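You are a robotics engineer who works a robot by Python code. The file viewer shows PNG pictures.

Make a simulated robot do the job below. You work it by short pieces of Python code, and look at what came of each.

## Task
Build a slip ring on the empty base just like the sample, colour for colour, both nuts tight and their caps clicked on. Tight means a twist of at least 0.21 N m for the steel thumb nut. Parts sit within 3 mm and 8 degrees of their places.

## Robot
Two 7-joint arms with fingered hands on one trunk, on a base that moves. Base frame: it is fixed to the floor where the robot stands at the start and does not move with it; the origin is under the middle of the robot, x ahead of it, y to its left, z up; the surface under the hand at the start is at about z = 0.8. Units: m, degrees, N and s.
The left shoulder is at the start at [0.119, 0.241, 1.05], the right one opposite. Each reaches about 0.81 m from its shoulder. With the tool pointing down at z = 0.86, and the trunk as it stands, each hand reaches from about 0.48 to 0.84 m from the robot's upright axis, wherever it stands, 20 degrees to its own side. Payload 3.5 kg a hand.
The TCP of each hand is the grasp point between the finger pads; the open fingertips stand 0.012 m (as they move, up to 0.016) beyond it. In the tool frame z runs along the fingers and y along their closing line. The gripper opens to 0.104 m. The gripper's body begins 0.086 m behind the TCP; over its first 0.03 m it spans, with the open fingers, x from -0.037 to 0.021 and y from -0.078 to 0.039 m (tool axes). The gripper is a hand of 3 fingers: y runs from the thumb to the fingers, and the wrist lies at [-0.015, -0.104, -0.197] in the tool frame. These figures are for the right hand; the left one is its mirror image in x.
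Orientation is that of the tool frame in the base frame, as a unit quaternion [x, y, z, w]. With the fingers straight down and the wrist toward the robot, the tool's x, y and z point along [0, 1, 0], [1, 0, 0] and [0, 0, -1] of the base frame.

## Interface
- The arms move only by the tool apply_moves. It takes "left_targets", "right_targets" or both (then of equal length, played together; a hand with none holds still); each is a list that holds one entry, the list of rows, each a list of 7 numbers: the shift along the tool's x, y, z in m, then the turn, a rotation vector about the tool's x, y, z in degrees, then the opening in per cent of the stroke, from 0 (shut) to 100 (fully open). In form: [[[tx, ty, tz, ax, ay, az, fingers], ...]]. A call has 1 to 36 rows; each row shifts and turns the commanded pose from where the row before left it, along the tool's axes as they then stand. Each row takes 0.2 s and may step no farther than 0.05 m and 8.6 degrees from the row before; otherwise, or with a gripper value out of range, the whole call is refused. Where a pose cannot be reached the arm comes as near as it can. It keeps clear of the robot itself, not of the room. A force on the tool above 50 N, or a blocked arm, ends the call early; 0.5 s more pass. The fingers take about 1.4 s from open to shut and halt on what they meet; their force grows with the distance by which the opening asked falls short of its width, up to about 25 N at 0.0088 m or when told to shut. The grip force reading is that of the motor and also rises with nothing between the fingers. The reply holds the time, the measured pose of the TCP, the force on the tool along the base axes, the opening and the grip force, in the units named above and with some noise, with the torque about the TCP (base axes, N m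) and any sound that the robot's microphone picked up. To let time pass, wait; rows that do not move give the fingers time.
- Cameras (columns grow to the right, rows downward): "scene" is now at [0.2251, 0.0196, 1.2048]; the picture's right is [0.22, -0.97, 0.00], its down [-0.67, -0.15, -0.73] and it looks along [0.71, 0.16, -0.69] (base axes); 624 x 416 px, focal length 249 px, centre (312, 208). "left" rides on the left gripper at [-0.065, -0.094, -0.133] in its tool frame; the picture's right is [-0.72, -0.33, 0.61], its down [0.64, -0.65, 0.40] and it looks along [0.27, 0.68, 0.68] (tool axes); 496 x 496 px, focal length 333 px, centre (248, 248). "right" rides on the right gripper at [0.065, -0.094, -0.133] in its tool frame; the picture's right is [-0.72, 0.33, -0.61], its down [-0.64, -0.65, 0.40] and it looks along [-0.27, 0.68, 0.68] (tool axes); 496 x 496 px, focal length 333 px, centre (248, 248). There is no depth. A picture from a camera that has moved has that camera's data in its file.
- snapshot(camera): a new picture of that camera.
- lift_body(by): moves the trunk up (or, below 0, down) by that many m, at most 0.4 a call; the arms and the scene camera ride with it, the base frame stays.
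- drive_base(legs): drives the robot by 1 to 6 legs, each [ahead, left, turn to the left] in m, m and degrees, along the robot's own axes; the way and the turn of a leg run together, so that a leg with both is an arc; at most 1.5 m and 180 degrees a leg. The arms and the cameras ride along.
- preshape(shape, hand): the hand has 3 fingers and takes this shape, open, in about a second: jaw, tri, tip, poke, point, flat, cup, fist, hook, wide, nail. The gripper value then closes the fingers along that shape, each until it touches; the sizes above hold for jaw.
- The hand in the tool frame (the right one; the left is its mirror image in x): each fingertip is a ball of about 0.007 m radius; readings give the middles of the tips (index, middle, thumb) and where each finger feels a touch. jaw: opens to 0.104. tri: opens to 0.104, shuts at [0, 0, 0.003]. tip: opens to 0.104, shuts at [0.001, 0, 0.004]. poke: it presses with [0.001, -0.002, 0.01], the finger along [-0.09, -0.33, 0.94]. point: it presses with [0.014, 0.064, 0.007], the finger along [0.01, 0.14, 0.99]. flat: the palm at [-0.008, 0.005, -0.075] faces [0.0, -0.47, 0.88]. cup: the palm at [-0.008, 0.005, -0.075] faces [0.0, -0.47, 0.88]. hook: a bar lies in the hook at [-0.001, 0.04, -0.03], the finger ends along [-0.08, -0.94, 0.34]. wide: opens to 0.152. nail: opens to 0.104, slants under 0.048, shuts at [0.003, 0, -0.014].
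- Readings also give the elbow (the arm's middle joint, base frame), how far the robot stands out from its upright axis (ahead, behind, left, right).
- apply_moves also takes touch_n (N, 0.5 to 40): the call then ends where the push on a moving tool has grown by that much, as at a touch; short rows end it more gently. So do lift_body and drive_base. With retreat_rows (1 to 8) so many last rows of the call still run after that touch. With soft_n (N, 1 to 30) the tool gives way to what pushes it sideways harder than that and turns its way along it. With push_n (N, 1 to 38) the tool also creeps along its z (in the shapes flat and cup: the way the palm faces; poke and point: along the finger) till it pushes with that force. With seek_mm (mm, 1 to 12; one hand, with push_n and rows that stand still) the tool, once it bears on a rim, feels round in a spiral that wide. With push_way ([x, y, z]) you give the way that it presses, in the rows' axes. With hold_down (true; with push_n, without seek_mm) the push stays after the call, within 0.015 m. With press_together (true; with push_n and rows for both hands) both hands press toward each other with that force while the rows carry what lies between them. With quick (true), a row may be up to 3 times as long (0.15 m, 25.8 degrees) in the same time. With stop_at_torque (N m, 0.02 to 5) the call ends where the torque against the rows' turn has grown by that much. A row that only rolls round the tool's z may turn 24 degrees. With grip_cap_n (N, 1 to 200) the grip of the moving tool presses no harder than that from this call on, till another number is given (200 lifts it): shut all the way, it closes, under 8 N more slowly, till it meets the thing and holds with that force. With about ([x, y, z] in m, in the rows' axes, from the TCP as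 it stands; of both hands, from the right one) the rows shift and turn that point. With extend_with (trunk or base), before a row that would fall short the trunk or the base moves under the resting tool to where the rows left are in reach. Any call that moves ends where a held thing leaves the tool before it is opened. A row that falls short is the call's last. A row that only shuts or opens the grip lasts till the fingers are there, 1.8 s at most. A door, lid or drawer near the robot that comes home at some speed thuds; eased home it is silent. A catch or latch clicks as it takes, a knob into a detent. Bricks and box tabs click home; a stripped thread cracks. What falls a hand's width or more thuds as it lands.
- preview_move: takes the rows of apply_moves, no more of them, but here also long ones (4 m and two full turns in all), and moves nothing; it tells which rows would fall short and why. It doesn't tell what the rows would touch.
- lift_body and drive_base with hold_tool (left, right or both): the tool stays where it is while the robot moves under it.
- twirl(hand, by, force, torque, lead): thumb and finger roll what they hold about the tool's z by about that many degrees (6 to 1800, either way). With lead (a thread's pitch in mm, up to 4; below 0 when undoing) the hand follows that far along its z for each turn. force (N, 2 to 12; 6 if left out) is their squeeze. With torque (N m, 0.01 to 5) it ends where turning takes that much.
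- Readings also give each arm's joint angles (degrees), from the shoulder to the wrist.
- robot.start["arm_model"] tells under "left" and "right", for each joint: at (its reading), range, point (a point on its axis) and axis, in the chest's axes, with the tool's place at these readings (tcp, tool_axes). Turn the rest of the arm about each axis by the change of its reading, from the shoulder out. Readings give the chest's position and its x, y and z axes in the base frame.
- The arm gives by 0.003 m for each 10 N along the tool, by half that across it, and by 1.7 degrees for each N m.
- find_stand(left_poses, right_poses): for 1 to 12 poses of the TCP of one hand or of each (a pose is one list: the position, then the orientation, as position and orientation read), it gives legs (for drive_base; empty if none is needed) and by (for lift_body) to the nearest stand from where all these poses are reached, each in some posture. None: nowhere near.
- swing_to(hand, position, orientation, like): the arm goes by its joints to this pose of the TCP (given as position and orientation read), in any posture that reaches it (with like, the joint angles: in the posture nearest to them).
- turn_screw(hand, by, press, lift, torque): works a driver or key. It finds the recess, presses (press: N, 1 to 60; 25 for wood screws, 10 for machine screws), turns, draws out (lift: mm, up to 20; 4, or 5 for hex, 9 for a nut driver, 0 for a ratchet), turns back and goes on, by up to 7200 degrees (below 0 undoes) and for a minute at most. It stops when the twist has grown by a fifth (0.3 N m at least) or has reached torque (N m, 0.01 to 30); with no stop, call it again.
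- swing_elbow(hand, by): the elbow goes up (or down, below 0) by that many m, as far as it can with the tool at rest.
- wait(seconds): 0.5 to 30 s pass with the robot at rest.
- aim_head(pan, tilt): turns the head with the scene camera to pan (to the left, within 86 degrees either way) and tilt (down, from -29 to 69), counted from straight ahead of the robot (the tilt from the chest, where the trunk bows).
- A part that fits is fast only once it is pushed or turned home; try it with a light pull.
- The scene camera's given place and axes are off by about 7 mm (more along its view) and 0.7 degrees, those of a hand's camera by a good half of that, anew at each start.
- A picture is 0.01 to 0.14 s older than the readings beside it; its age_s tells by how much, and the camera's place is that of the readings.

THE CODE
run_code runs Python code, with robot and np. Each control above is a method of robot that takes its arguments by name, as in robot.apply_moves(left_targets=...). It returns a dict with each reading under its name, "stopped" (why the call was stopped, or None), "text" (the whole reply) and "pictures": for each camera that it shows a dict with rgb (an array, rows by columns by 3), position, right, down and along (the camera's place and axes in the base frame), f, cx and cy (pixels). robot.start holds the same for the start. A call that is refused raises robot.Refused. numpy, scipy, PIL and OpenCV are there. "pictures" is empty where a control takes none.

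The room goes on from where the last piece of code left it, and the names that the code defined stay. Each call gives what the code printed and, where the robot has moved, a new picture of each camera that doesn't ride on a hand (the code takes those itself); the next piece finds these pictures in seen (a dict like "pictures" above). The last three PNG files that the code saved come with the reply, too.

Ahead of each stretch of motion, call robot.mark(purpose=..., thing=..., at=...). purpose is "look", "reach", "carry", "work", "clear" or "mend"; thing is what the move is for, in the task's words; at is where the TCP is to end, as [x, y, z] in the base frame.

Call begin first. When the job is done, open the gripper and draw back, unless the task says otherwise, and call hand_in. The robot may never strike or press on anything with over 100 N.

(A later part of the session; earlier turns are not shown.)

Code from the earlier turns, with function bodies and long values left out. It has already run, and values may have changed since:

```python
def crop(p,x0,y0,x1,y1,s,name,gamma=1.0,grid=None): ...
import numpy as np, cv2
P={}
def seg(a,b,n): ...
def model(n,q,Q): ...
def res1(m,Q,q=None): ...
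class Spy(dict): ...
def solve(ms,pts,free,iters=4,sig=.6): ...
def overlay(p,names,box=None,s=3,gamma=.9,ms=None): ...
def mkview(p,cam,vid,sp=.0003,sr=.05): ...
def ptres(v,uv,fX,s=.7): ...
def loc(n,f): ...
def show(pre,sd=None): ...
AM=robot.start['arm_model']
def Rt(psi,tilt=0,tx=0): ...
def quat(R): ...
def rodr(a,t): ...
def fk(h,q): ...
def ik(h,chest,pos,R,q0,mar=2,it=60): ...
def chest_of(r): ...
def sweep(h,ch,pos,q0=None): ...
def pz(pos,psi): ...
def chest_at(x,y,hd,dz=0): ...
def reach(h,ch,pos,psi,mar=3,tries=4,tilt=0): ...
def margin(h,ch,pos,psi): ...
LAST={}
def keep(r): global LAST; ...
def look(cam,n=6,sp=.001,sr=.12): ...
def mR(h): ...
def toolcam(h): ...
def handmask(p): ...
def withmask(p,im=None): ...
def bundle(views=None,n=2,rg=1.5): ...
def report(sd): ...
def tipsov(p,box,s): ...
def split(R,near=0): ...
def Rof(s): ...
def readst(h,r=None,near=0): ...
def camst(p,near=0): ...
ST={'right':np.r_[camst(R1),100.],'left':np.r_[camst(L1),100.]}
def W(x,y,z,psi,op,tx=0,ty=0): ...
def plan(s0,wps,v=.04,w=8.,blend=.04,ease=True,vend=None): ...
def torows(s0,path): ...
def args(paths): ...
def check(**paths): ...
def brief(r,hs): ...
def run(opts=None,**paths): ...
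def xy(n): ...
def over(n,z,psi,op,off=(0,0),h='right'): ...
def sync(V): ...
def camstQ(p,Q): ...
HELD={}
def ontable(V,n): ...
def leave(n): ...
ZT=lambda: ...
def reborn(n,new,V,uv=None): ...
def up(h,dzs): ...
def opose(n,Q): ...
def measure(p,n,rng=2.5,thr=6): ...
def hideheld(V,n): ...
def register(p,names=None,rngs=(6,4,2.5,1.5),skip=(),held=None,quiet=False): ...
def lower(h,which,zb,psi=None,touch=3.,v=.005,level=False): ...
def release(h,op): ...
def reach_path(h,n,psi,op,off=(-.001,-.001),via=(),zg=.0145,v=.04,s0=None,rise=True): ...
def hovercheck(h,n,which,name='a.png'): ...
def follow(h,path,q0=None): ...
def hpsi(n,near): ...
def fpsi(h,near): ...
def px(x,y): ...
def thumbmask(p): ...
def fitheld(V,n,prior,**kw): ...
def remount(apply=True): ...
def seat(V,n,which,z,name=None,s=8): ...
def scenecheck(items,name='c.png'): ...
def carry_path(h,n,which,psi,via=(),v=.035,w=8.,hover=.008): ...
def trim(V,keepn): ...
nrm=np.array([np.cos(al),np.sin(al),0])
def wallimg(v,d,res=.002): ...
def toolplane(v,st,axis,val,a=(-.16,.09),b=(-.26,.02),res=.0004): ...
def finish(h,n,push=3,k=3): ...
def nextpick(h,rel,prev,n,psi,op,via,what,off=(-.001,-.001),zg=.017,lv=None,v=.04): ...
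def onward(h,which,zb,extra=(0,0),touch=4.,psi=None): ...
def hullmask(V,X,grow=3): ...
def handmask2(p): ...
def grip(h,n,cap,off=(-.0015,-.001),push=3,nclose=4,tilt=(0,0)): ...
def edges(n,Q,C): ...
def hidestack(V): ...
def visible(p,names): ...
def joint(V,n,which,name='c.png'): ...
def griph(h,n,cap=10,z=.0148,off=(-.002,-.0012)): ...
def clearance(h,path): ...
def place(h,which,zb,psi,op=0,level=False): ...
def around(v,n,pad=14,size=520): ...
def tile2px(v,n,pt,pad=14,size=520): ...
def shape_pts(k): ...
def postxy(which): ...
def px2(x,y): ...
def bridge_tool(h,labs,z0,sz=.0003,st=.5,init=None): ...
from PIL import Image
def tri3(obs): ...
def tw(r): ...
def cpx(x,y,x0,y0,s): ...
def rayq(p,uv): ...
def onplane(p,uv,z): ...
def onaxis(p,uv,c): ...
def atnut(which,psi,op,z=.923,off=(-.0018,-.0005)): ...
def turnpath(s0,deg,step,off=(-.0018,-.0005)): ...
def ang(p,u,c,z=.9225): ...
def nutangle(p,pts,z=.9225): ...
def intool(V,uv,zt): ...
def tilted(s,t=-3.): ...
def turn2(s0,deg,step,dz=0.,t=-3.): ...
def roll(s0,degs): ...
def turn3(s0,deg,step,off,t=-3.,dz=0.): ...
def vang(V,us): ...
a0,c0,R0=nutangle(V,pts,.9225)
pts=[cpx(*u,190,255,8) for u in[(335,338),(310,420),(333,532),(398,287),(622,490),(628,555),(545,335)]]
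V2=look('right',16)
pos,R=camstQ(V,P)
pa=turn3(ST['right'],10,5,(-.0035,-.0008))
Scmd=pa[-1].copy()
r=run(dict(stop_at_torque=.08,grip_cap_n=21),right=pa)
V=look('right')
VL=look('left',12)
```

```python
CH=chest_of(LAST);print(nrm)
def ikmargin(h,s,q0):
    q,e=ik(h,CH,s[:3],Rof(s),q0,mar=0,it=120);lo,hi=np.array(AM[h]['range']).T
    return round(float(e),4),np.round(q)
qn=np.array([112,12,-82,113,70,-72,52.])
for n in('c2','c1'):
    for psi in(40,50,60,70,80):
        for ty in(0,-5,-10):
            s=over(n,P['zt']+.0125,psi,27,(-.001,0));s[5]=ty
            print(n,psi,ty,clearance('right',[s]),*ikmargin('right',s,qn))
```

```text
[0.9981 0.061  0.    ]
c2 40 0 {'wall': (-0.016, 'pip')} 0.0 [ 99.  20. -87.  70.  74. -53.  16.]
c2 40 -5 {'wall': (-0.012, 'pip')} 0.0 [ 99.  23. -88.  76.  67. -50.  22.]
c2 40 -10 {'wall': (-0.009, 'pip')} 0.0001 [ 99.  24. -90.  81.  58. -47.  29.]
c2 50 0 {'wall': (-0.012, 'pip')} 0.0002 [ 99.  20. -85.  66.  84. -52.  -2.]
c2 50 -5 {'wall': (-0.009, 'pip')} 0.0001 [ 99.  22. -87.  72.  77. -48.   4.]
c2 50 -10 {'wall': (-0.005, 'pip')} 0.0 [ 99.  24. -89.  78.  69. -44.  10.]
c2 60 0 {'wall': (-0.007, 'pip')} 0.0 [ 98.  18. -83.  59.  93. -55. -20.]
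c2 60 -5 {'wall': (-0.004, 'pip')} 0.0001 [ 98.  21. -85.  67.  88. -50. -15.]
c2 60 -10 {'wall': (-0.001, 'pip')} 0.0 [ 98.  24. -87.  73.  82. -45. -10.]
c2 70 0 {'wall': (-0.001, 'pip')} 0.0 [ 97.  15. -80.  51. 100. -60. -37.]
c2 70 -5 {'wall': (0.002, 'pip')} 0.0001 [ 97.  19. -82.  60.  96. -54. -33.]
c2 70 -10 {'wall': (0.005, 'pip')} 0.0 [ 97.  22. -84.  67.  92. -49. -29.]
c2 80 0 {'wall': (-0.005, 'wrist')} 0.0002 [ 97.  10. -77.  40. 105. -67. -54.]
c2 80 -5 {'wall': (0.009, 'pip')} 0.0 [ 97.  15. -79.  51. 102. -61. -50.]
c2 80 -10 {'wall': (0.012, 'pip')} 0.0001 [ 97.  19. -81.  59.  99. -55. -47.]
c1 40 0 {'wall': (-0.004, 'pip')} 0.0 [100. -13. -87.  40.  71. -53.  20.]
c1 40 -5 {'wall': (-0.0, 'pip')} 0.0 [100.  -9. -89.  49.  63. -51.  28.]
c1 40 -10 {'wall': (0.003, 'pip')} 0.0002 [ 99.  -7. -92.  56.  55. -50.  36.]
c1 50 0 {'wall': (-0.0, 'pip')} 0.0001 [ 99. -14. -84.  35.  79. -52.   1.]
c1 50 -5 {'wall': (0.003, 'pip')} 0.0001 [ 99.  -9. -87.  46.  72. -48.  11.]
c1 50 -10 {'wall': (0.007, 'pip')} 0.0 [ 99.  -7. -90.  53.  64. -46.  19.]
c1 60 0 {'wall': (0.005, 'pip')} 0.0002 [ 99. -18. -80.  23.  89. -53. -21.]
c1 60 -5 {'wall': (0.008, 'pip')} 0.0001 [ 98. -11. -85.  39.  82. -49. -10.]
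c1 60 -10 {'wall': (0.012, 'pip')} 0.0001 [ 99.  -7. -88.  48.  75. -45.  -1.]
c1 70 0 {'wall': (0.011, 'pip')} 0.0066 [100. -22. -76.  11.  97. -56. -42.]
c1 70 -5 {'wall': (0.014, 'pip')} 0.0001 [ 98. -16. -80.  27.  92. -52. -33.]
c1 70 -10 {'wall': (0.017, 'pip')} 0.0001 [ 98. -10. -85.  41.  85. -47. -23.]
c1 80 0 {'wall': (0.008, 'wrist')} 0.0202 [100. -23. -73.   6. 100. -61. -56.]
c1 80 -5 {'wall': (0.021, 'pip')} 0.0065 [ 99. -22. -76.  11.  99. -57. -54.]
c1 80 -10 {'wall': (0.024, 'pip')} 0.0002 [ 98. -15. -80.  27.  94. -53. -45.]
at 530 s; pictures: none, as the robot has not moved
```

```python
s=ST['right'].copy()
a=s.copy();a[6]=24;a[2]+=.002
b=a.copy();b[6]=38;b[2]+=.008
u=s.copy();u[2]=.966;u[6]=60;u[3]=12;u[4:6]=(0,-3);u[0]+=.012
pa=np.vstack([[a],[b],plan(b,[u],v=.016,ease=True)[0:]])
robot.mark(purpose='clear',thing='steel thumb nut',at=[float(x) for x in u[:3]])
r=run(right=pa)
r=keep(robot.preshape(shape='tip',hand='right'));ST['right'][6]=100
V=look('right');register(V,quiet=True);print(sync(V))
Vn=V
def overT(n,z,psi,op,tx,ty,off=(0,-.0005,.004)):
    s=W(0,0,0,psi,op,tx,ty);R=Rof(s);s[:2]=xy(n)-(R@np.array(off))[:2];s[2]=z;return s
hv=overT('c2',P['zt']+.05,78,32,0,-8);hv[0]-=.004
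m=W(.68,.10,.95,55,50,0,-6)
pa=plan(ST['right'],[m,hv],v=.035,w=8.3,blend=.05)
robot.mark(purpose='reach',thing='cap',at=[float(x) for x in hv[:3]])
print(follow('right',pa))
Image.fromarray(overlay(V,V['objs'],None,2,.8)).save('a.png')
check(right=pa)
```

```text
right t 532.2 read [ 0.5366  0.1849  0.9656 12.018  -0.0339 -2.7741] est [ 0.5404  0.187   0.966  12.      0.     -3.     60.    ] F [-0.5, 0.8, 0.1] open 0.0615 grip 0.2 q [125.6, -0.7, -85.6, 106.1, 70.7, -94.3, 96.7]
  {"right joints allow a turn about the tool's z of": [70.0, -170.0]}
{'c1': (30, 0.12), 'B': (6, 0.38), 'trd': (21, 0.51)}
[  0.5364   0.1844   0.9666  12.0558   0.1146  -2.8647 100.    ]
(np.float64(0.0002), array([101.,  19., -81.,  60., 100., -58., -42.]))
right 11 rows; near: {'sq': (0.009, 'thumb'), 'wall': (0.012, 'pip')}
at 533 s; pictures: scene, a.png
```

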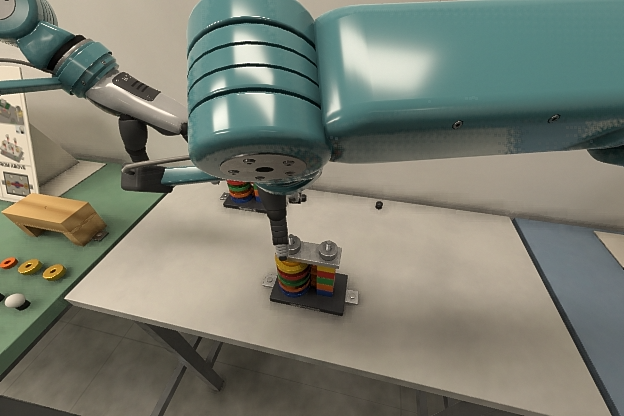

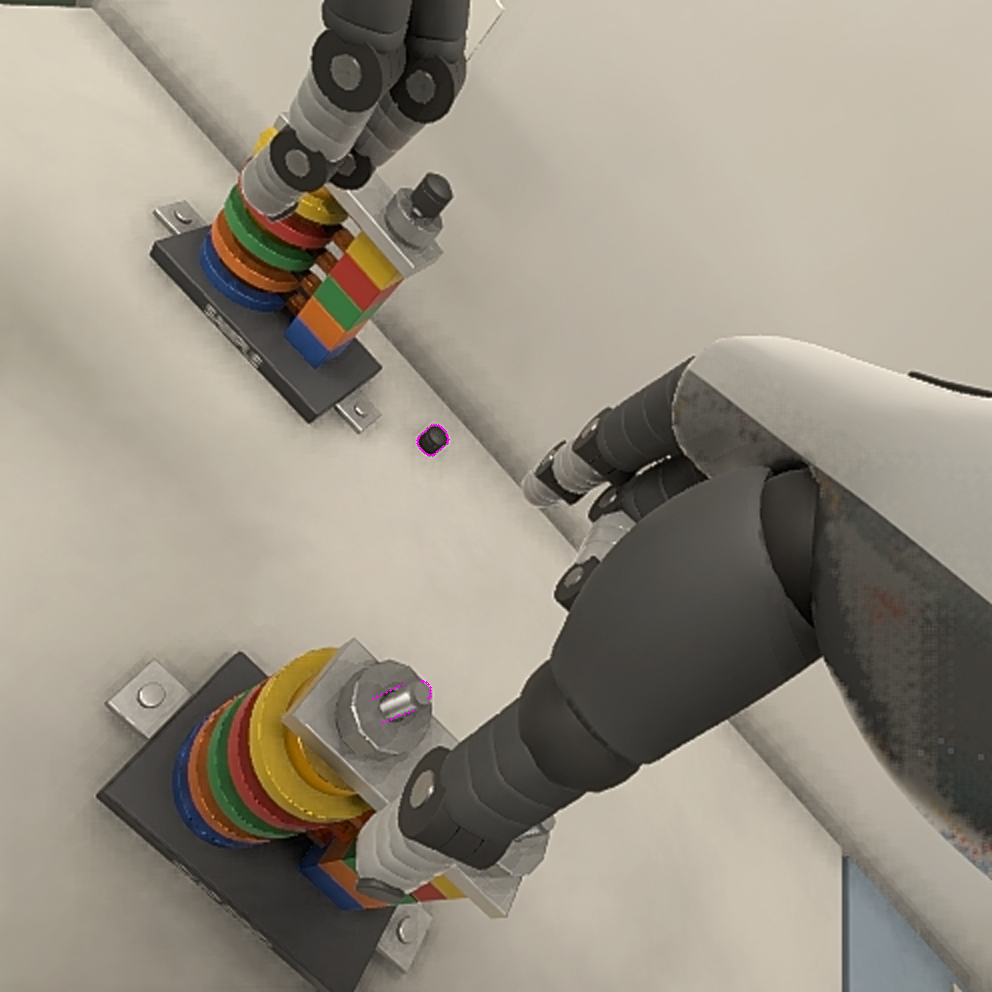

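```python
m=W(.66,.115,.985,50,55,0,-6)
pa=plan(ST['right'],[m,hv],v=.035,w=8.3,blend=.05)
if check(right=pa):
    r=run(right=pa);print(r['right_fingertips'])
    V=look('right');register(V,quiet=False);print(sync(V),hv)
    print(ontable(V,'c2')[0])
    Image.fromarray(overlay(V,V['objs'],None,2,.8)).save('a.png')
    Image.fromarray(around(V,'c2',20)).save('b.png')
```

```text
right 12 rows; near: {'sq': (0.019, 'thumb'), 'wall': (0.012, 'pip')}
right t 536.0 read [ 0.7715  0.0523  0.85   78.1444 -0.121  -7.8303] est [ 0.771   0.0527  0.8497 78.      0.     -8.     32.    ] F [-0.8, 0.0, 0.6] open 0.0324 grip 0.0 q [100.0, 18.5, -79.3, 59.6, 99.0, -59.6, -42.0]
  {"right joints allow a turn about the tool's z of": [150.0, -20.0]}
[[0.0002, 0.023, 0.0035], [-0.0091, -0.0043, -0.048], [-0.0002, -0.0253, 0.0026]]
R203.p0=-0.23±0.48  R203.r0=-0.03±0.08  R203.p1=0.36±0.26  R203.r1=0.03±0.11  R203.p2=-0.65±0.53  R203.r2=0.01±0.07
{'c1': (30, 0.06), 'c2': (24, 0.12)}
[ 0.7704  0.0522  0.8497 78.1325 -0.0694 -7.775  32.    ] [ 0.771   0.0527  0.8497 78.      0.     -8.     32.    ]
[ 0.0017 -0.0003  0.0502]
at 536 s; pictures: scene, a.png, b.png
```

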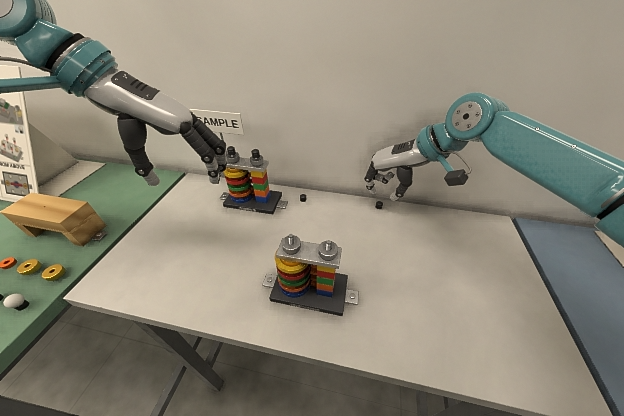

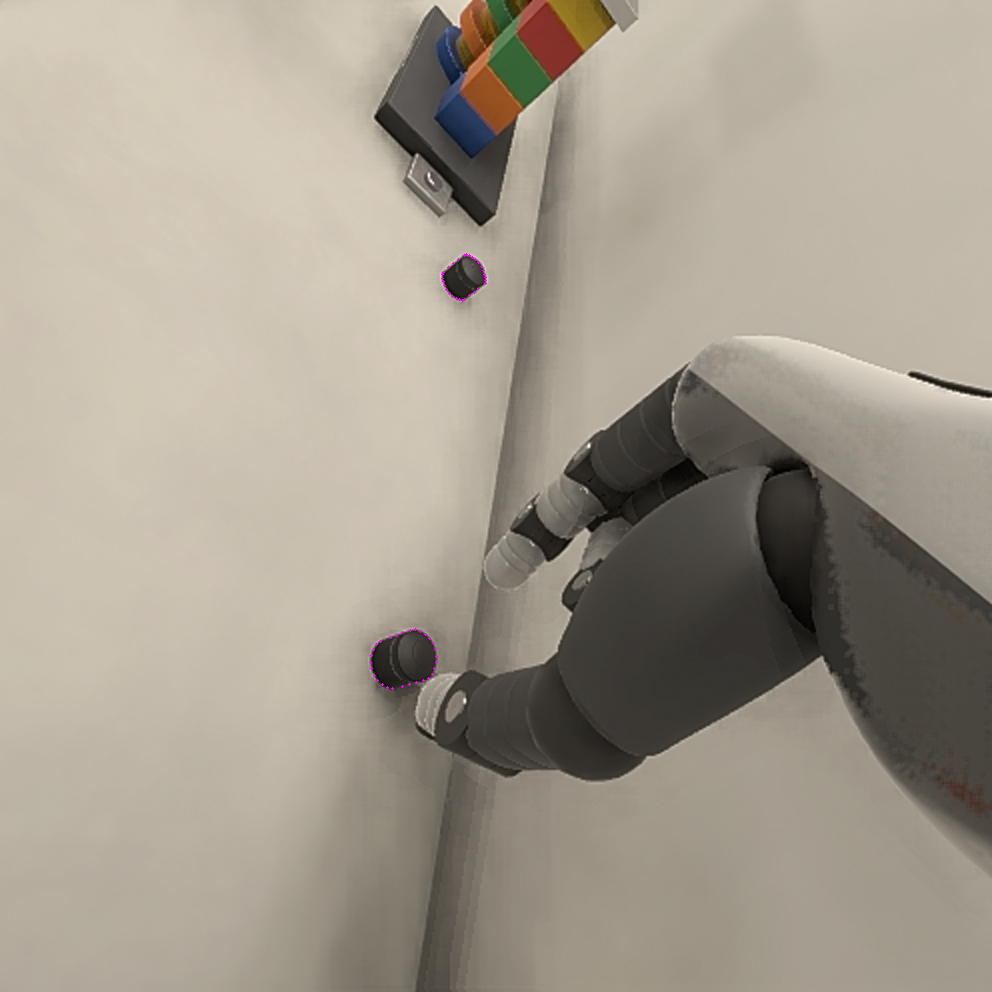

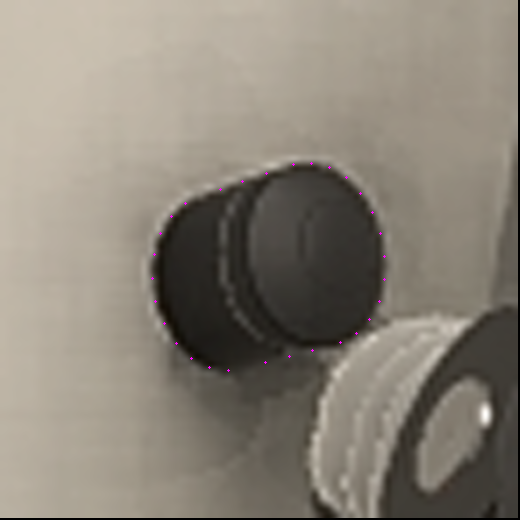

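```python
g=overT('c2',P['zt']+.0122,78,28,0,-8,(0,-.0008,.004))
pa=plan(ST['right'],[g],v=.012)
robot.mark(purpose='reach',thing='cap',at=[float(x) for x in g[:3]])
if check(right=pa):
    r=run(right=pa);print(r['right_fingertips'])
    V=look('right');register(V,quiet=True);print(camst(V,78),g)
    c_,M_=ontable(V,'c2');print('cap middle in tool',c_+M_@[0,0,.0075])
    Image.fromarray(overlay(V,['c2'],(170,230,330,390),5.5)).save('a.png')
```

```text
right 5 rows; near: {'wall': (0.009, 'pip')}
right t 537.5 read [ 0.7762  0.0524  0.8126 78.0301 -0.1288 -7.8293] est [ 0.775   0.053   0.8119 78.      0.     -8.     28.    ] F [-0.7, 0.2, 2.3] open 0.0298 grip 0.0 q [96.3, 16.6, -78.9, 55.7, 98.0, -57.3, -45.6]
  {'right_touch': [None, None, [0.0036, -0.0263, 0.0119]], "right joints allow a turn about the tool's z of": [140.0, -20.0]}
[[0.0002, 0.0215, 0.0045], [-0.0091, -0.0036, -0.0465], [0.0005, -0.0226, 0.0025]]
{'c1': (30, 0.09), 'c2': (15, 0.1)}
[ 0.7766  0.0535  0.8131 78.1012 -0.0035 -7.9303] [ 0.775   0.053   0.8119 78.      0.     -8.     28.    ]
cap middle in tool [ 0.0016 -0.0017  0.0056]
at 538 s; pictures: scene, a.png
```

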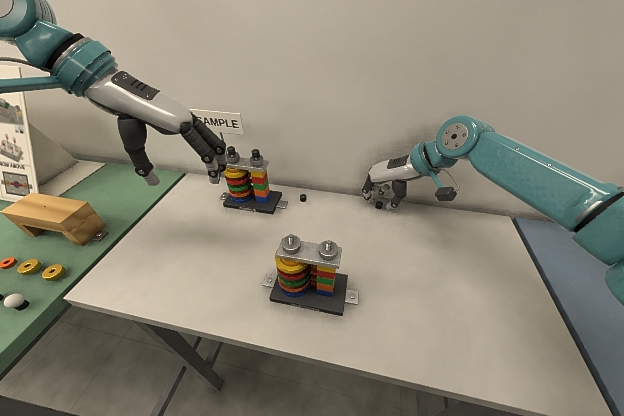

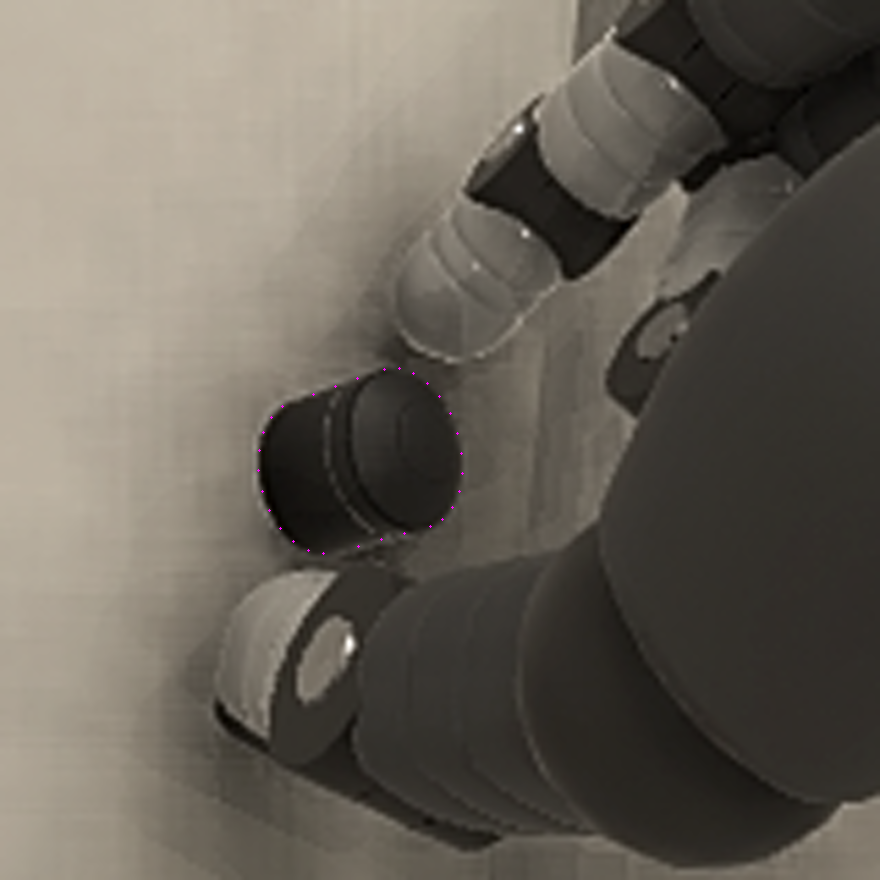

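```python
sync(V)
def dn(s): return [float(x) for x in Rof(s).T@[0,0,-1.]]
g=overT('c2',ST['right'][2],78,28,0,-8,(0.0002,-.0007,.0035));c=g.copy();c[6]=0
print(g-ST['right'])
r=run(dict(grip_cap_n=6,push_n=1.5,push_way=dn(g)),right=np.array([g,g,c,c,c,c,c]));print(r['right_fingertips'])
V=look('right');register(V,skip=('c2',),quiet=True);print(sync(V))
HELD['right']=fitheld(V,'c2',ontable(V,'c2'),sp=(.003,.003,.0003),st=1.5,sa=8)
Image.fromarray(overlay(V,['H'],(170,230,330,390),5.5,.6)).save('a.png')
```

```text
[-0.0013 -0.0006  0.     -0.1012  0.0035 -0.0697  0.    ]
right t 540.9 read [ 0.7762  0.0523  0.8119 77.8016 -0.0669 -8.1805] est [ 0.7762  0.0523  0.8119 77.8016 -0.0669 -8.1805  0.    ] F [0.1, -0.3, 1.4] open 0.0113 grip 6.2 q [96.1, 17.3, -79.1, 57.2, 97.2, -56.7, -44.5]
  {'left_mean force': [0.02, 0.05, -0.03], 'right_mean force': [0.21, -0.25, 1.3], 'right_touch': [[0.0001, 0.0062, 0.0028], None, [0.0012, -0.0108, 0.004]], "right joints allow a turn about the tool's z of": [150.0, -20.0]}
[[0.0002, 0.0107, 0.0035], [-0.0097, -0.0019, -0.0587], [-0.0008, -0.0154, 0.003]]
{'c1': (30, 0.13)}
[ 0.775   0.0523  0.813  77.8232 -0.2059 -8.1027  0.    ]
H.x=775.37±0.33  H.y=50.65±0.43  H.z=799.73±0.30  H.a=-0.00  H.tx=-0.03±1.49  H.ty=-0.02±1.49
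held in tool mm [ 1.1 -1.9 13.2] edges 6 res 0.1
at 541 s; pictures: scene, a.png
```

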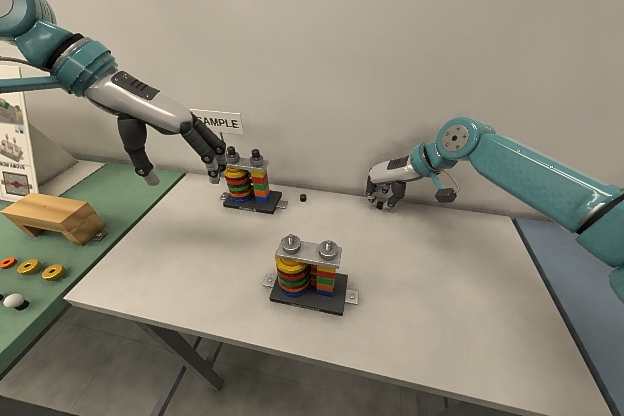

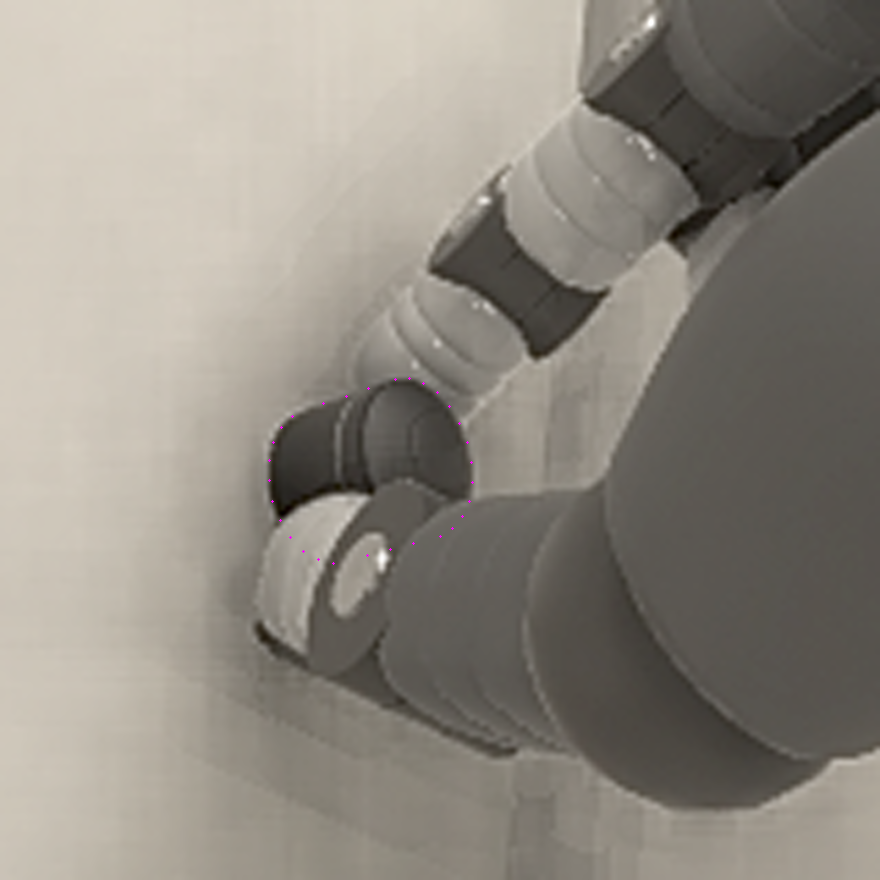

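```python
leave('c2')
def carrycap(which,psi,hover=.005):
    tgt=place('right',which,ZT()+hover,psi,0,True);t1=tgt.copy();t1[2]+=.016
    l=up('right',[.003,.006,.010]);s1=l[-1]
    m=t1.copy();m[:2]=tgt[:2]+(s1[:2]-tgt[:2])*.35;m[3:6]=tgt[3:6]+(s1[3:6]-tgt[3:6])*.3
    u=s1.copy();u[2]=.86;u[0]-=.02
    return np.vstack([l,plan(s1,[u,m,t1,tgt],v=.035,w=8,blend=.03)]),tgt
pa,tgt=carrycap('sq',106);print(tgt,follow('right',pa))
robot.mark(purpose='carry',thing='cap',at=[float(x) for x in tgt[:3]])
if check(right=pa):
    r=run(right=pa);print(r['right_fingertips'])
    V=look('right');register(V,held='c2',quiet=True);print(sync(V))
    HELD['right']=fitheld(V,'c2',HELD['right'],sp=(.001,.001,.0007),st=2.);print('cap - stud mm',(xy('H')-postxy('sq'))*1e3,P['H.z'])
    X=np.r_[xy('H'),P['H.z']]+shape_pts('cap')
    Vs=look('scene',16);Vs['hide']={'held':(hullmask(Vs,X,3),())};register(Vs,quiet=True,rngs=(4,2.5,1.5))
    VL=look('left',10);VL['hide']={'held':(hullmask(VL,X,3),())};register(VL,quiet=True,rngs=(4,2.5,1.5))
    Image.fromarray(overlay(Vs,['trd','tsq','H'],(275,205,360,265),12,.8)).save('a.png')
    Image.fromarray(overlay(VL,['trd','tsq','H'],(250,60,340,150),11,.7)).save('b.png')
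    Image.fromarray(overlay(V,['trd','tsq','B','H'],(130,220,330,400),5,.7)).save('c.png')
```

```text
[  0.5274   0.1264   0.9559 106.       3.6595  -7.2051   0.    ] (np.float64(0.0001), array([109.,  24., -75., 108., 103., -66., -21.]))
right 14 rows; near: {'wall': (0.009, 'pip'), 'sq': (0.009, 'thumb'), 'rd': (0.021, 'fing')}
right t 544.2 read [  0.5274   0.1251   0.9541 106.0166   3.811   -7.337 ] est [  0.5274   0.1264   0.9559 106.       3.6595  -7.2051   0.    ] F [-0.2, 0.1, -0.5] open 0.0113 grip 6.5 q [108.9, 24.0, -74.9, 107.9, 103.1, -65.7, -21.2]
  {'right_touch': [[0.0005, 0.0073, 0.0038], None, [-0.0003, -0.009, 0.002]], "right joints allow a turn about the tool's z of": [210.0, -150.0]}
[[0.0002, 0.0107, 0.0035], [-0.0097, -0.0019, -0.0587], [-0.0008, -0.0154, 0.003]]
{'c1': (29, 0.13), 'B': (10, 0.13), 'trd': (1, 0.25), 'tsq': (3, 1.12)}
[  0.5265   0.1256   0.9544 105.9643   3.8072  -7.3478   0.    ]
H.x=527.57±0.28  H.y=124.45±0.61  H.z=941.16±0.59  H.a=28.15  H.tx=0.12±1.96  H.ty=-0.13±1.95
held in tool mm [ 1.1 -1.8 13.2] edges 6 res 0.01
cap - stud mm [-0.9479 -0.6954] 0.9411556958623185
{'c1': (18, 0.35), 'B': (28, 0.12), 'trd': (23, 0.1), 'tsq': (6, 0.87)}
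{'c1': (17, 0.13), 'B': (20, 0.13), 'tsq': (10, 0.13)}
at 544 s; pictures: scene, a.png, b.png, c.png
```

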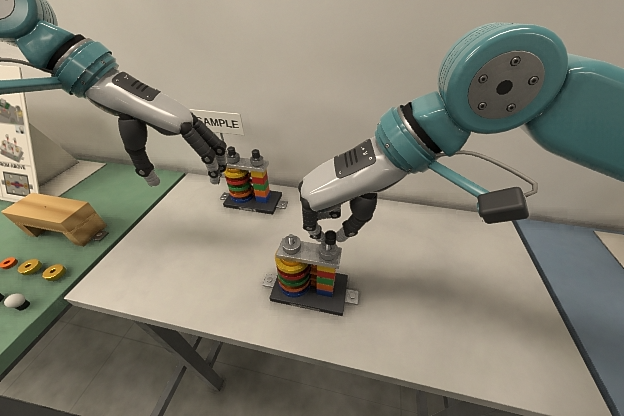

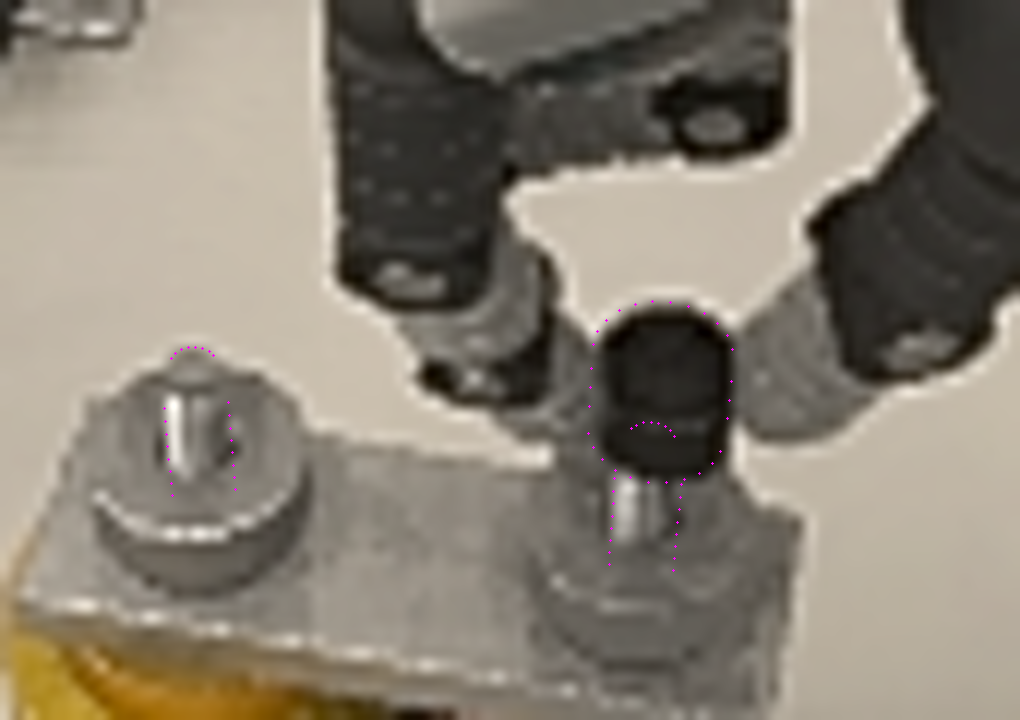

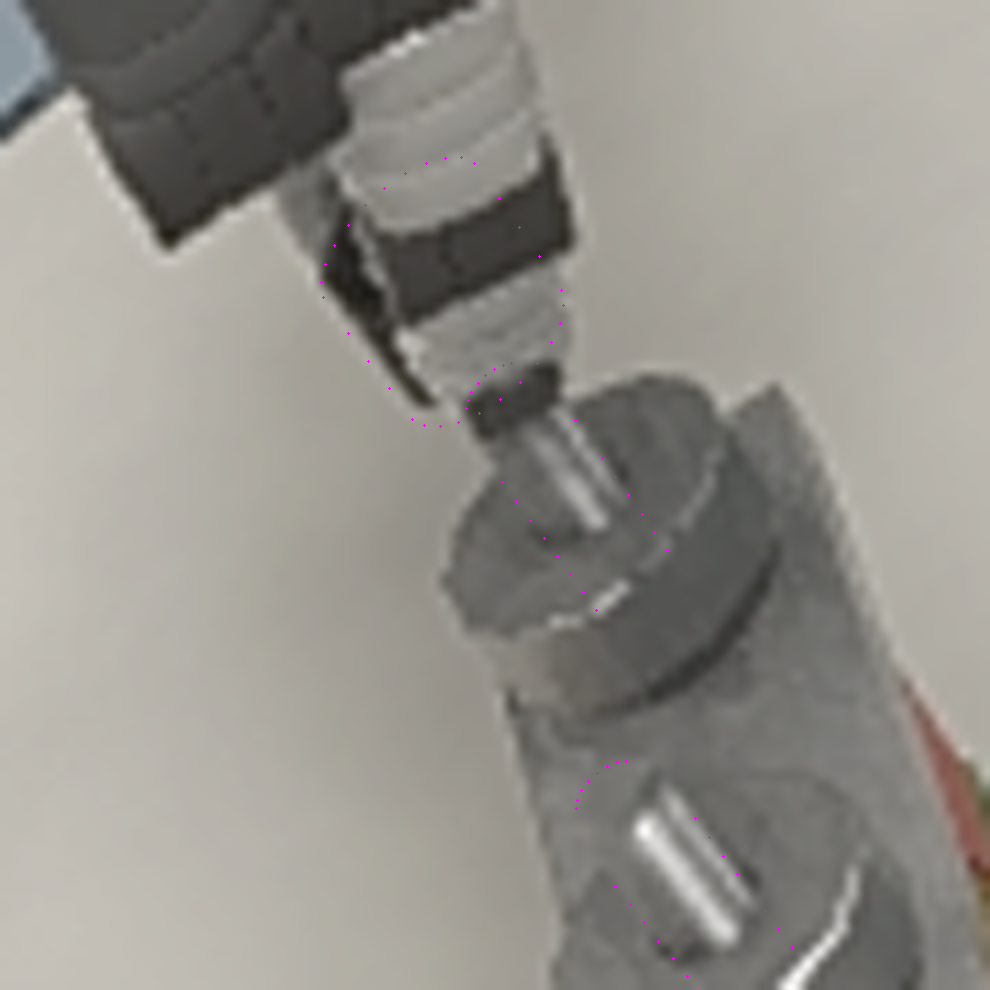

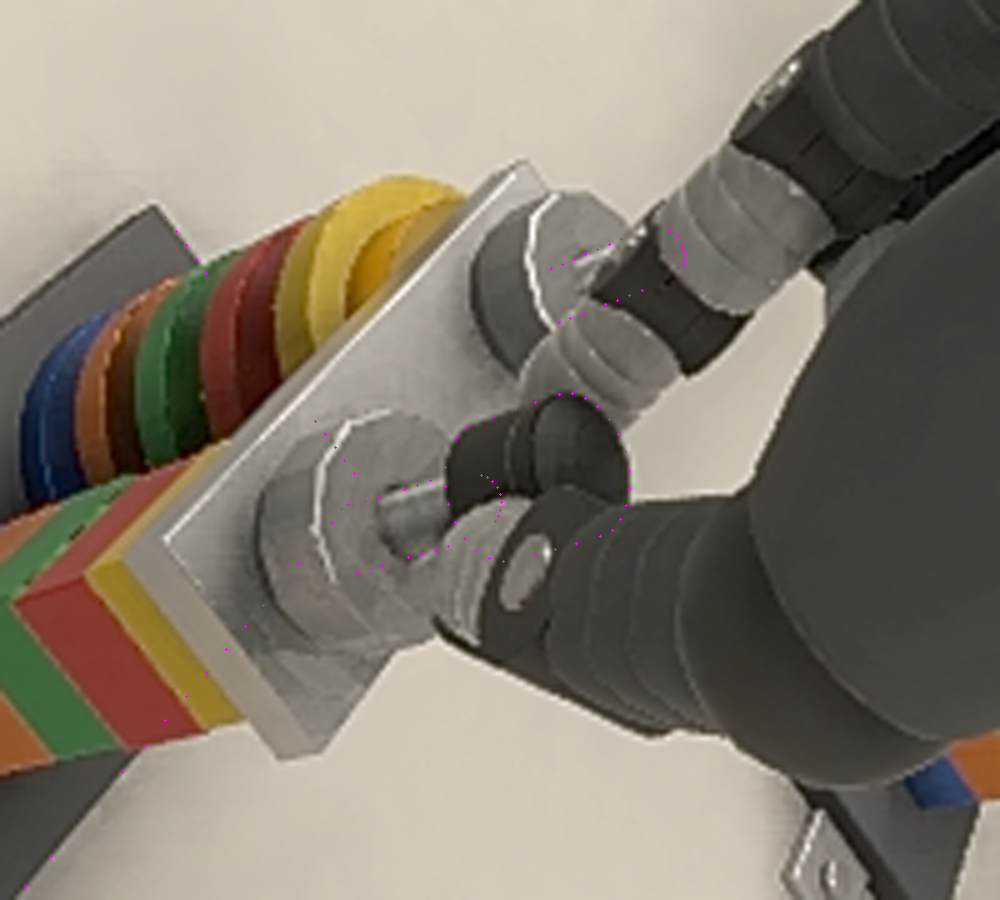

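```python
a=ST['right'].copy();a[:2]+=[.0011,.0014];a[2]-=.001
b=a.copy();b[2]-=.0135
pa=np.vstack([[a],[a],plan(a,[b],v=.0018,ease=False)])
robot.mark(purpose='carry',thing='cap',at=[float(x) for x in b[:3]])
r=run(dict(touch_n=3.),right=pa);print(r['right_fingertips'])
V=look('right');register(V,held='c2',quiet=True);print(camst(V,106))
Vs=look('scene',16)
crop(Vs,275,205,360,265,12,'a.png',.8);crop(V,130,220,330,400,5,'c.png',.7);
```

```text
right t 546.4 read [  0.5301   0.1278   0.9413 106.0166   3.9245  -7.3209] est [  0.5276   0.127    0.9399 105.9643   3.8072  -7.3478   0.    ] F [-1.5, -1.1, 2.9] open 0.0113 grip 6.2 q [107.3, 23.7, -75.8, 107.9, 101.5, -64.6, -21.5]
  {'right_touch': [[-0.0003, 0.0057, 0.0027], None, [0.0016, -0.0091, 0.0012]], "right joints allow a turn about the tool's z of": [200.0, -150.0]}
[[0.0002, 0.0107, 0.0035], [-0.0097, -0.0019, -0.0587], [-0.0008, -0.0154, 0.003]]
{'c1': (29, 0.13), 'B': (15, 0.12)}
[  0.5283   0.1283   0.941  105.992    3.8728  -7.3536]
at 546 s; pictures: scene, a.png, c.png
```

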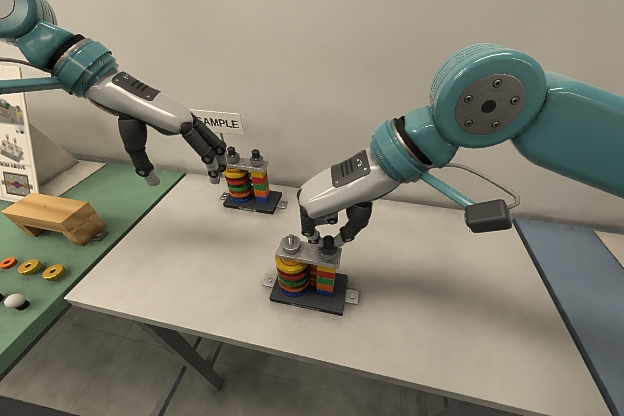

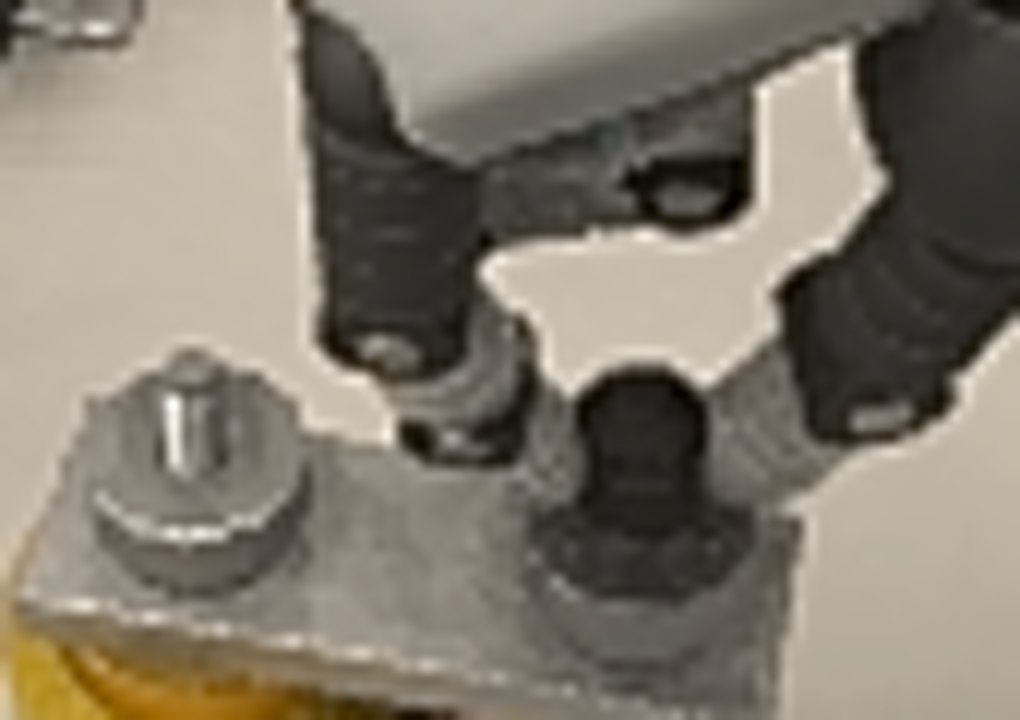

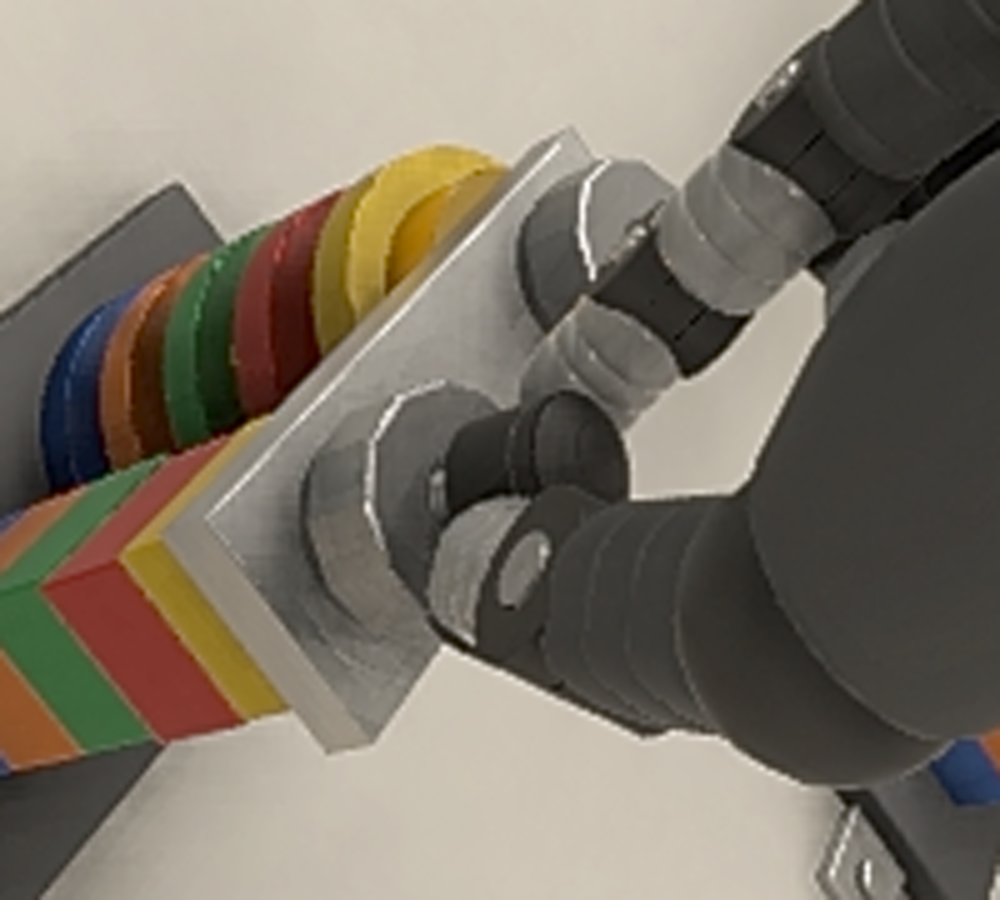

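```python
Vs0=Vs
g=ST['right'].copy();g[:2]+=[-.0005,-.0004]
robot.mark(purpose='work',thing='cap',at=[float(g[0]),float(g[1]),.939])
r=run(dict(grip_cap_n=12,push_n=8,push_way=dn(g)),right=np.array([g]*7));print(r['right_fingertips'])
V=look('right');register(V,held='c2',quiet=True);print(camst(V,106))
Vs=look('scene',16)
crop(Vs,275,205,360,265,12,'a.png',.8);crop(V,130,220,330,400,5,'c.png',.7);
```

```text
right t 548.0 read [  0.53     0.1286   0.939  105.9028   4.0626  -7.5363] est [  0.53     0.1286   0.939  105.9028   4.0626  -7.5363   0.    ] F [-0.7, -1.1, 7.3] open 0.0105 grip 11.5 q [107.1, 23.9, -75.8, 108.2, 101.1, -64.4, -21.4]
  {'left_mean force': [-0.07, -0.08, -0.03], 'right_mean force': [-0.32, -1.35, 7.37], 'right_touch': [[0.0005, 0.0058, 0.0029], None, [0.0006, -0.0089, 0.0021]], "right joints allow a turn about the tool's z of": [200.0, -160.0]}
[[0.001, 0.0099, 0.0038], [-0.0097, -0.0019, -0.0587], [0.0002, -0.0148, 0.0034]]
{'c1': (29, 0.12), 'B': (15, 0.08)}
[  0.5281   0.1284   0.9397 105.9546   3.9812  -7.4862]
at 548 s; pictures: scene, a.png, c.png
```

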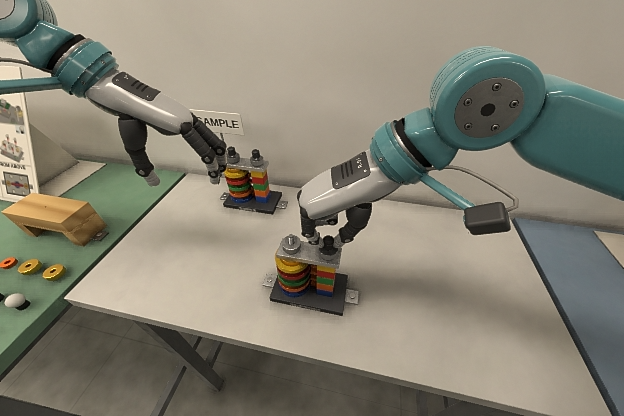

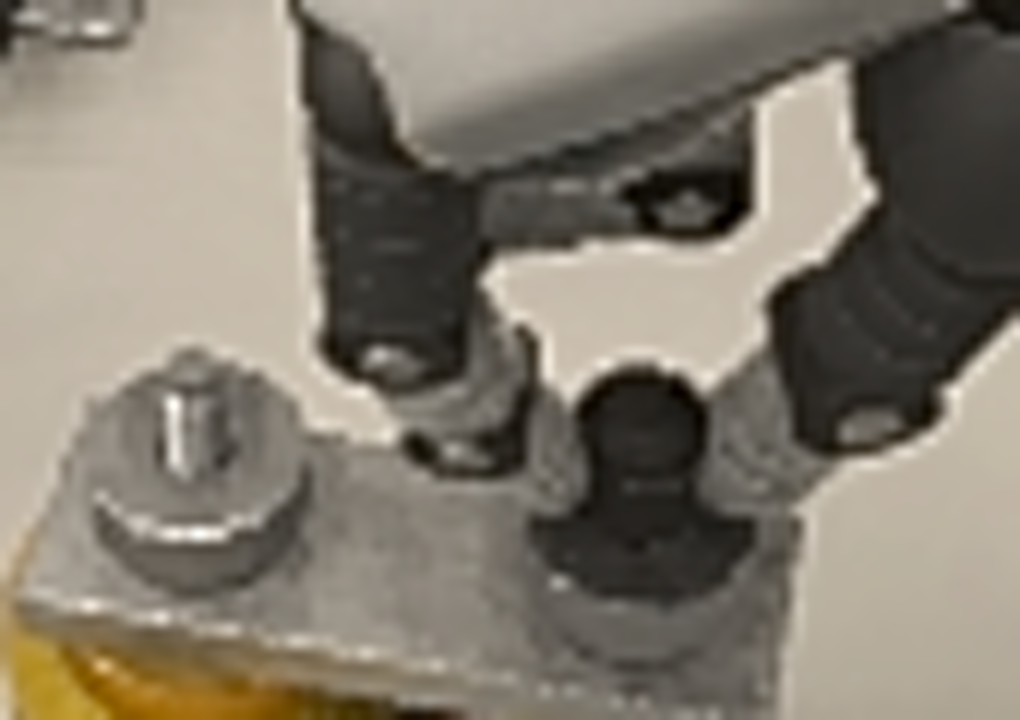

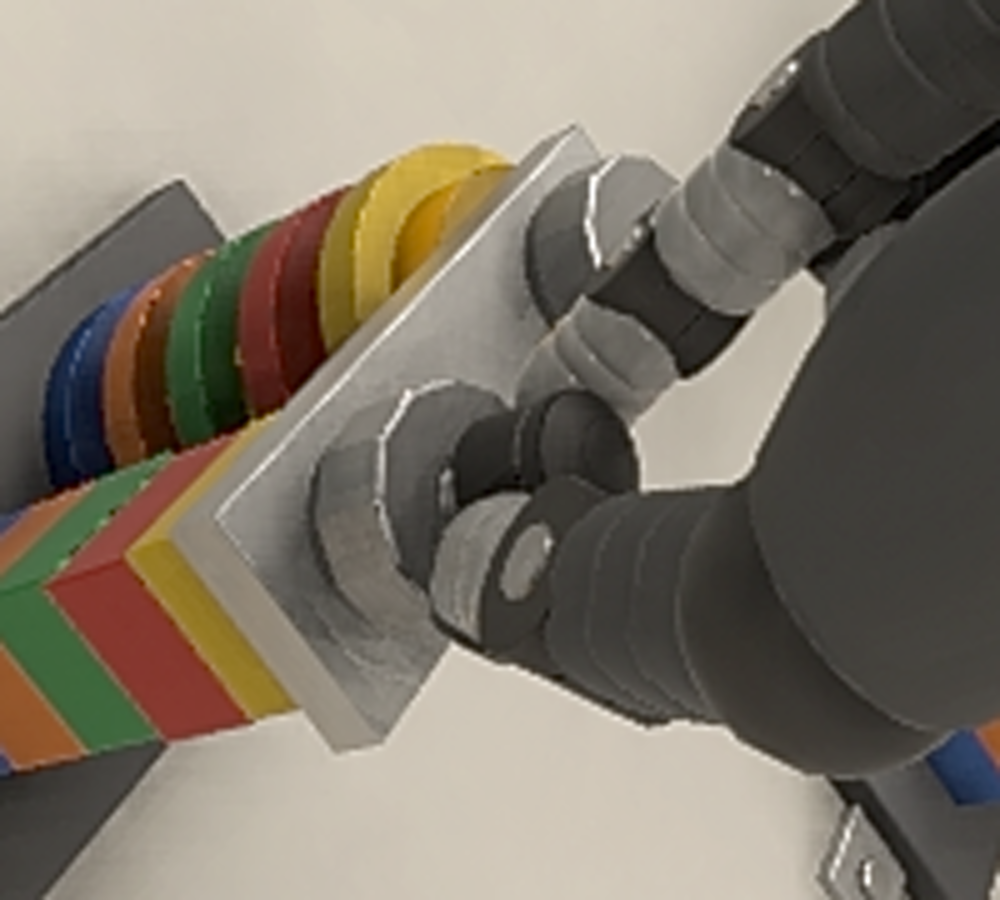

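```python
g=ST['right'].copy()
r=run(dict(grip_cap_n=18,push_n=14,push_way=dn(g)),right=np.array([g]*7));tw(r)
V=look('right');register(V,held='c2',quiet=True);print(camst(V,106))
Vs=look('scene',16)
crop(Vs,275,205,360,265,12,'a.png',.8);crop(V,130,220,330,400,5,'c.png',.7);
```

```text
right t 549.6 read [  0.53     0.1274   0.9356 105.789    4.0712  -7.6546] est [  0.53     0.1274   0.9356 105.789    4.0712  -7.6546   0.    ] F [0.7, -2.5, 13.0] open 0.0095 grip 17.5 q [106.7, 24.1, -76.0, 108.6, 100.6, -64.1, -21.4]
  {'left_mean force': [0.04, -0.19, -0.14], 'right_mean force': [-0.12, -2.86, 11.55], 'right_touch': [[0.0015, 0.0062, 0.0043], None, [0.001, -0.0084, 0.0032]], "right joints allow a turn about the tool's z of": [200.0, -160.0], 'heard': 'snap'}
time_s: 549.6
right_position: [0.53, 0.1274, 0.9356]
right_orientation: [-0.137, 0.988, 0.026, 0.071]
right_contact_force: [0.7, -2.5, 13.0]
right_mean force: [-0.12, -2.86, 11.55]
right_ft_torque: [-0.02, 0.01, 0.0]
right_opening: 0.0095
right_gripper_force: 17.5
right_shape: tip
right_fingertips: [[0.0008, 0.0093, 0.0041], [-0.0097, -0.0019, -0.0587], [0.0002, -0.0148, 0.0034]]
right_touch: [[0.0015, 0.0062, 0.0043], -, [0.001, -0.0084, 0.0032]]
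right_joint angles: [106.7, 24.1, -76.0, 108.6, 100.6, -64.1, -21.4]
right_elbow: [0.5071, -0.2502, 1.0639]
right joints allow a turn about the tool's z of: [200.0, -160.0]
heard: snap
{'c1': (29, 0.14), 'B': (15, 0.11)}
[  0.5278   0.128    0.9368 105.9359   4.0788  -7.7375]
at 550 s; pictures: scene, a.png, c.png
```

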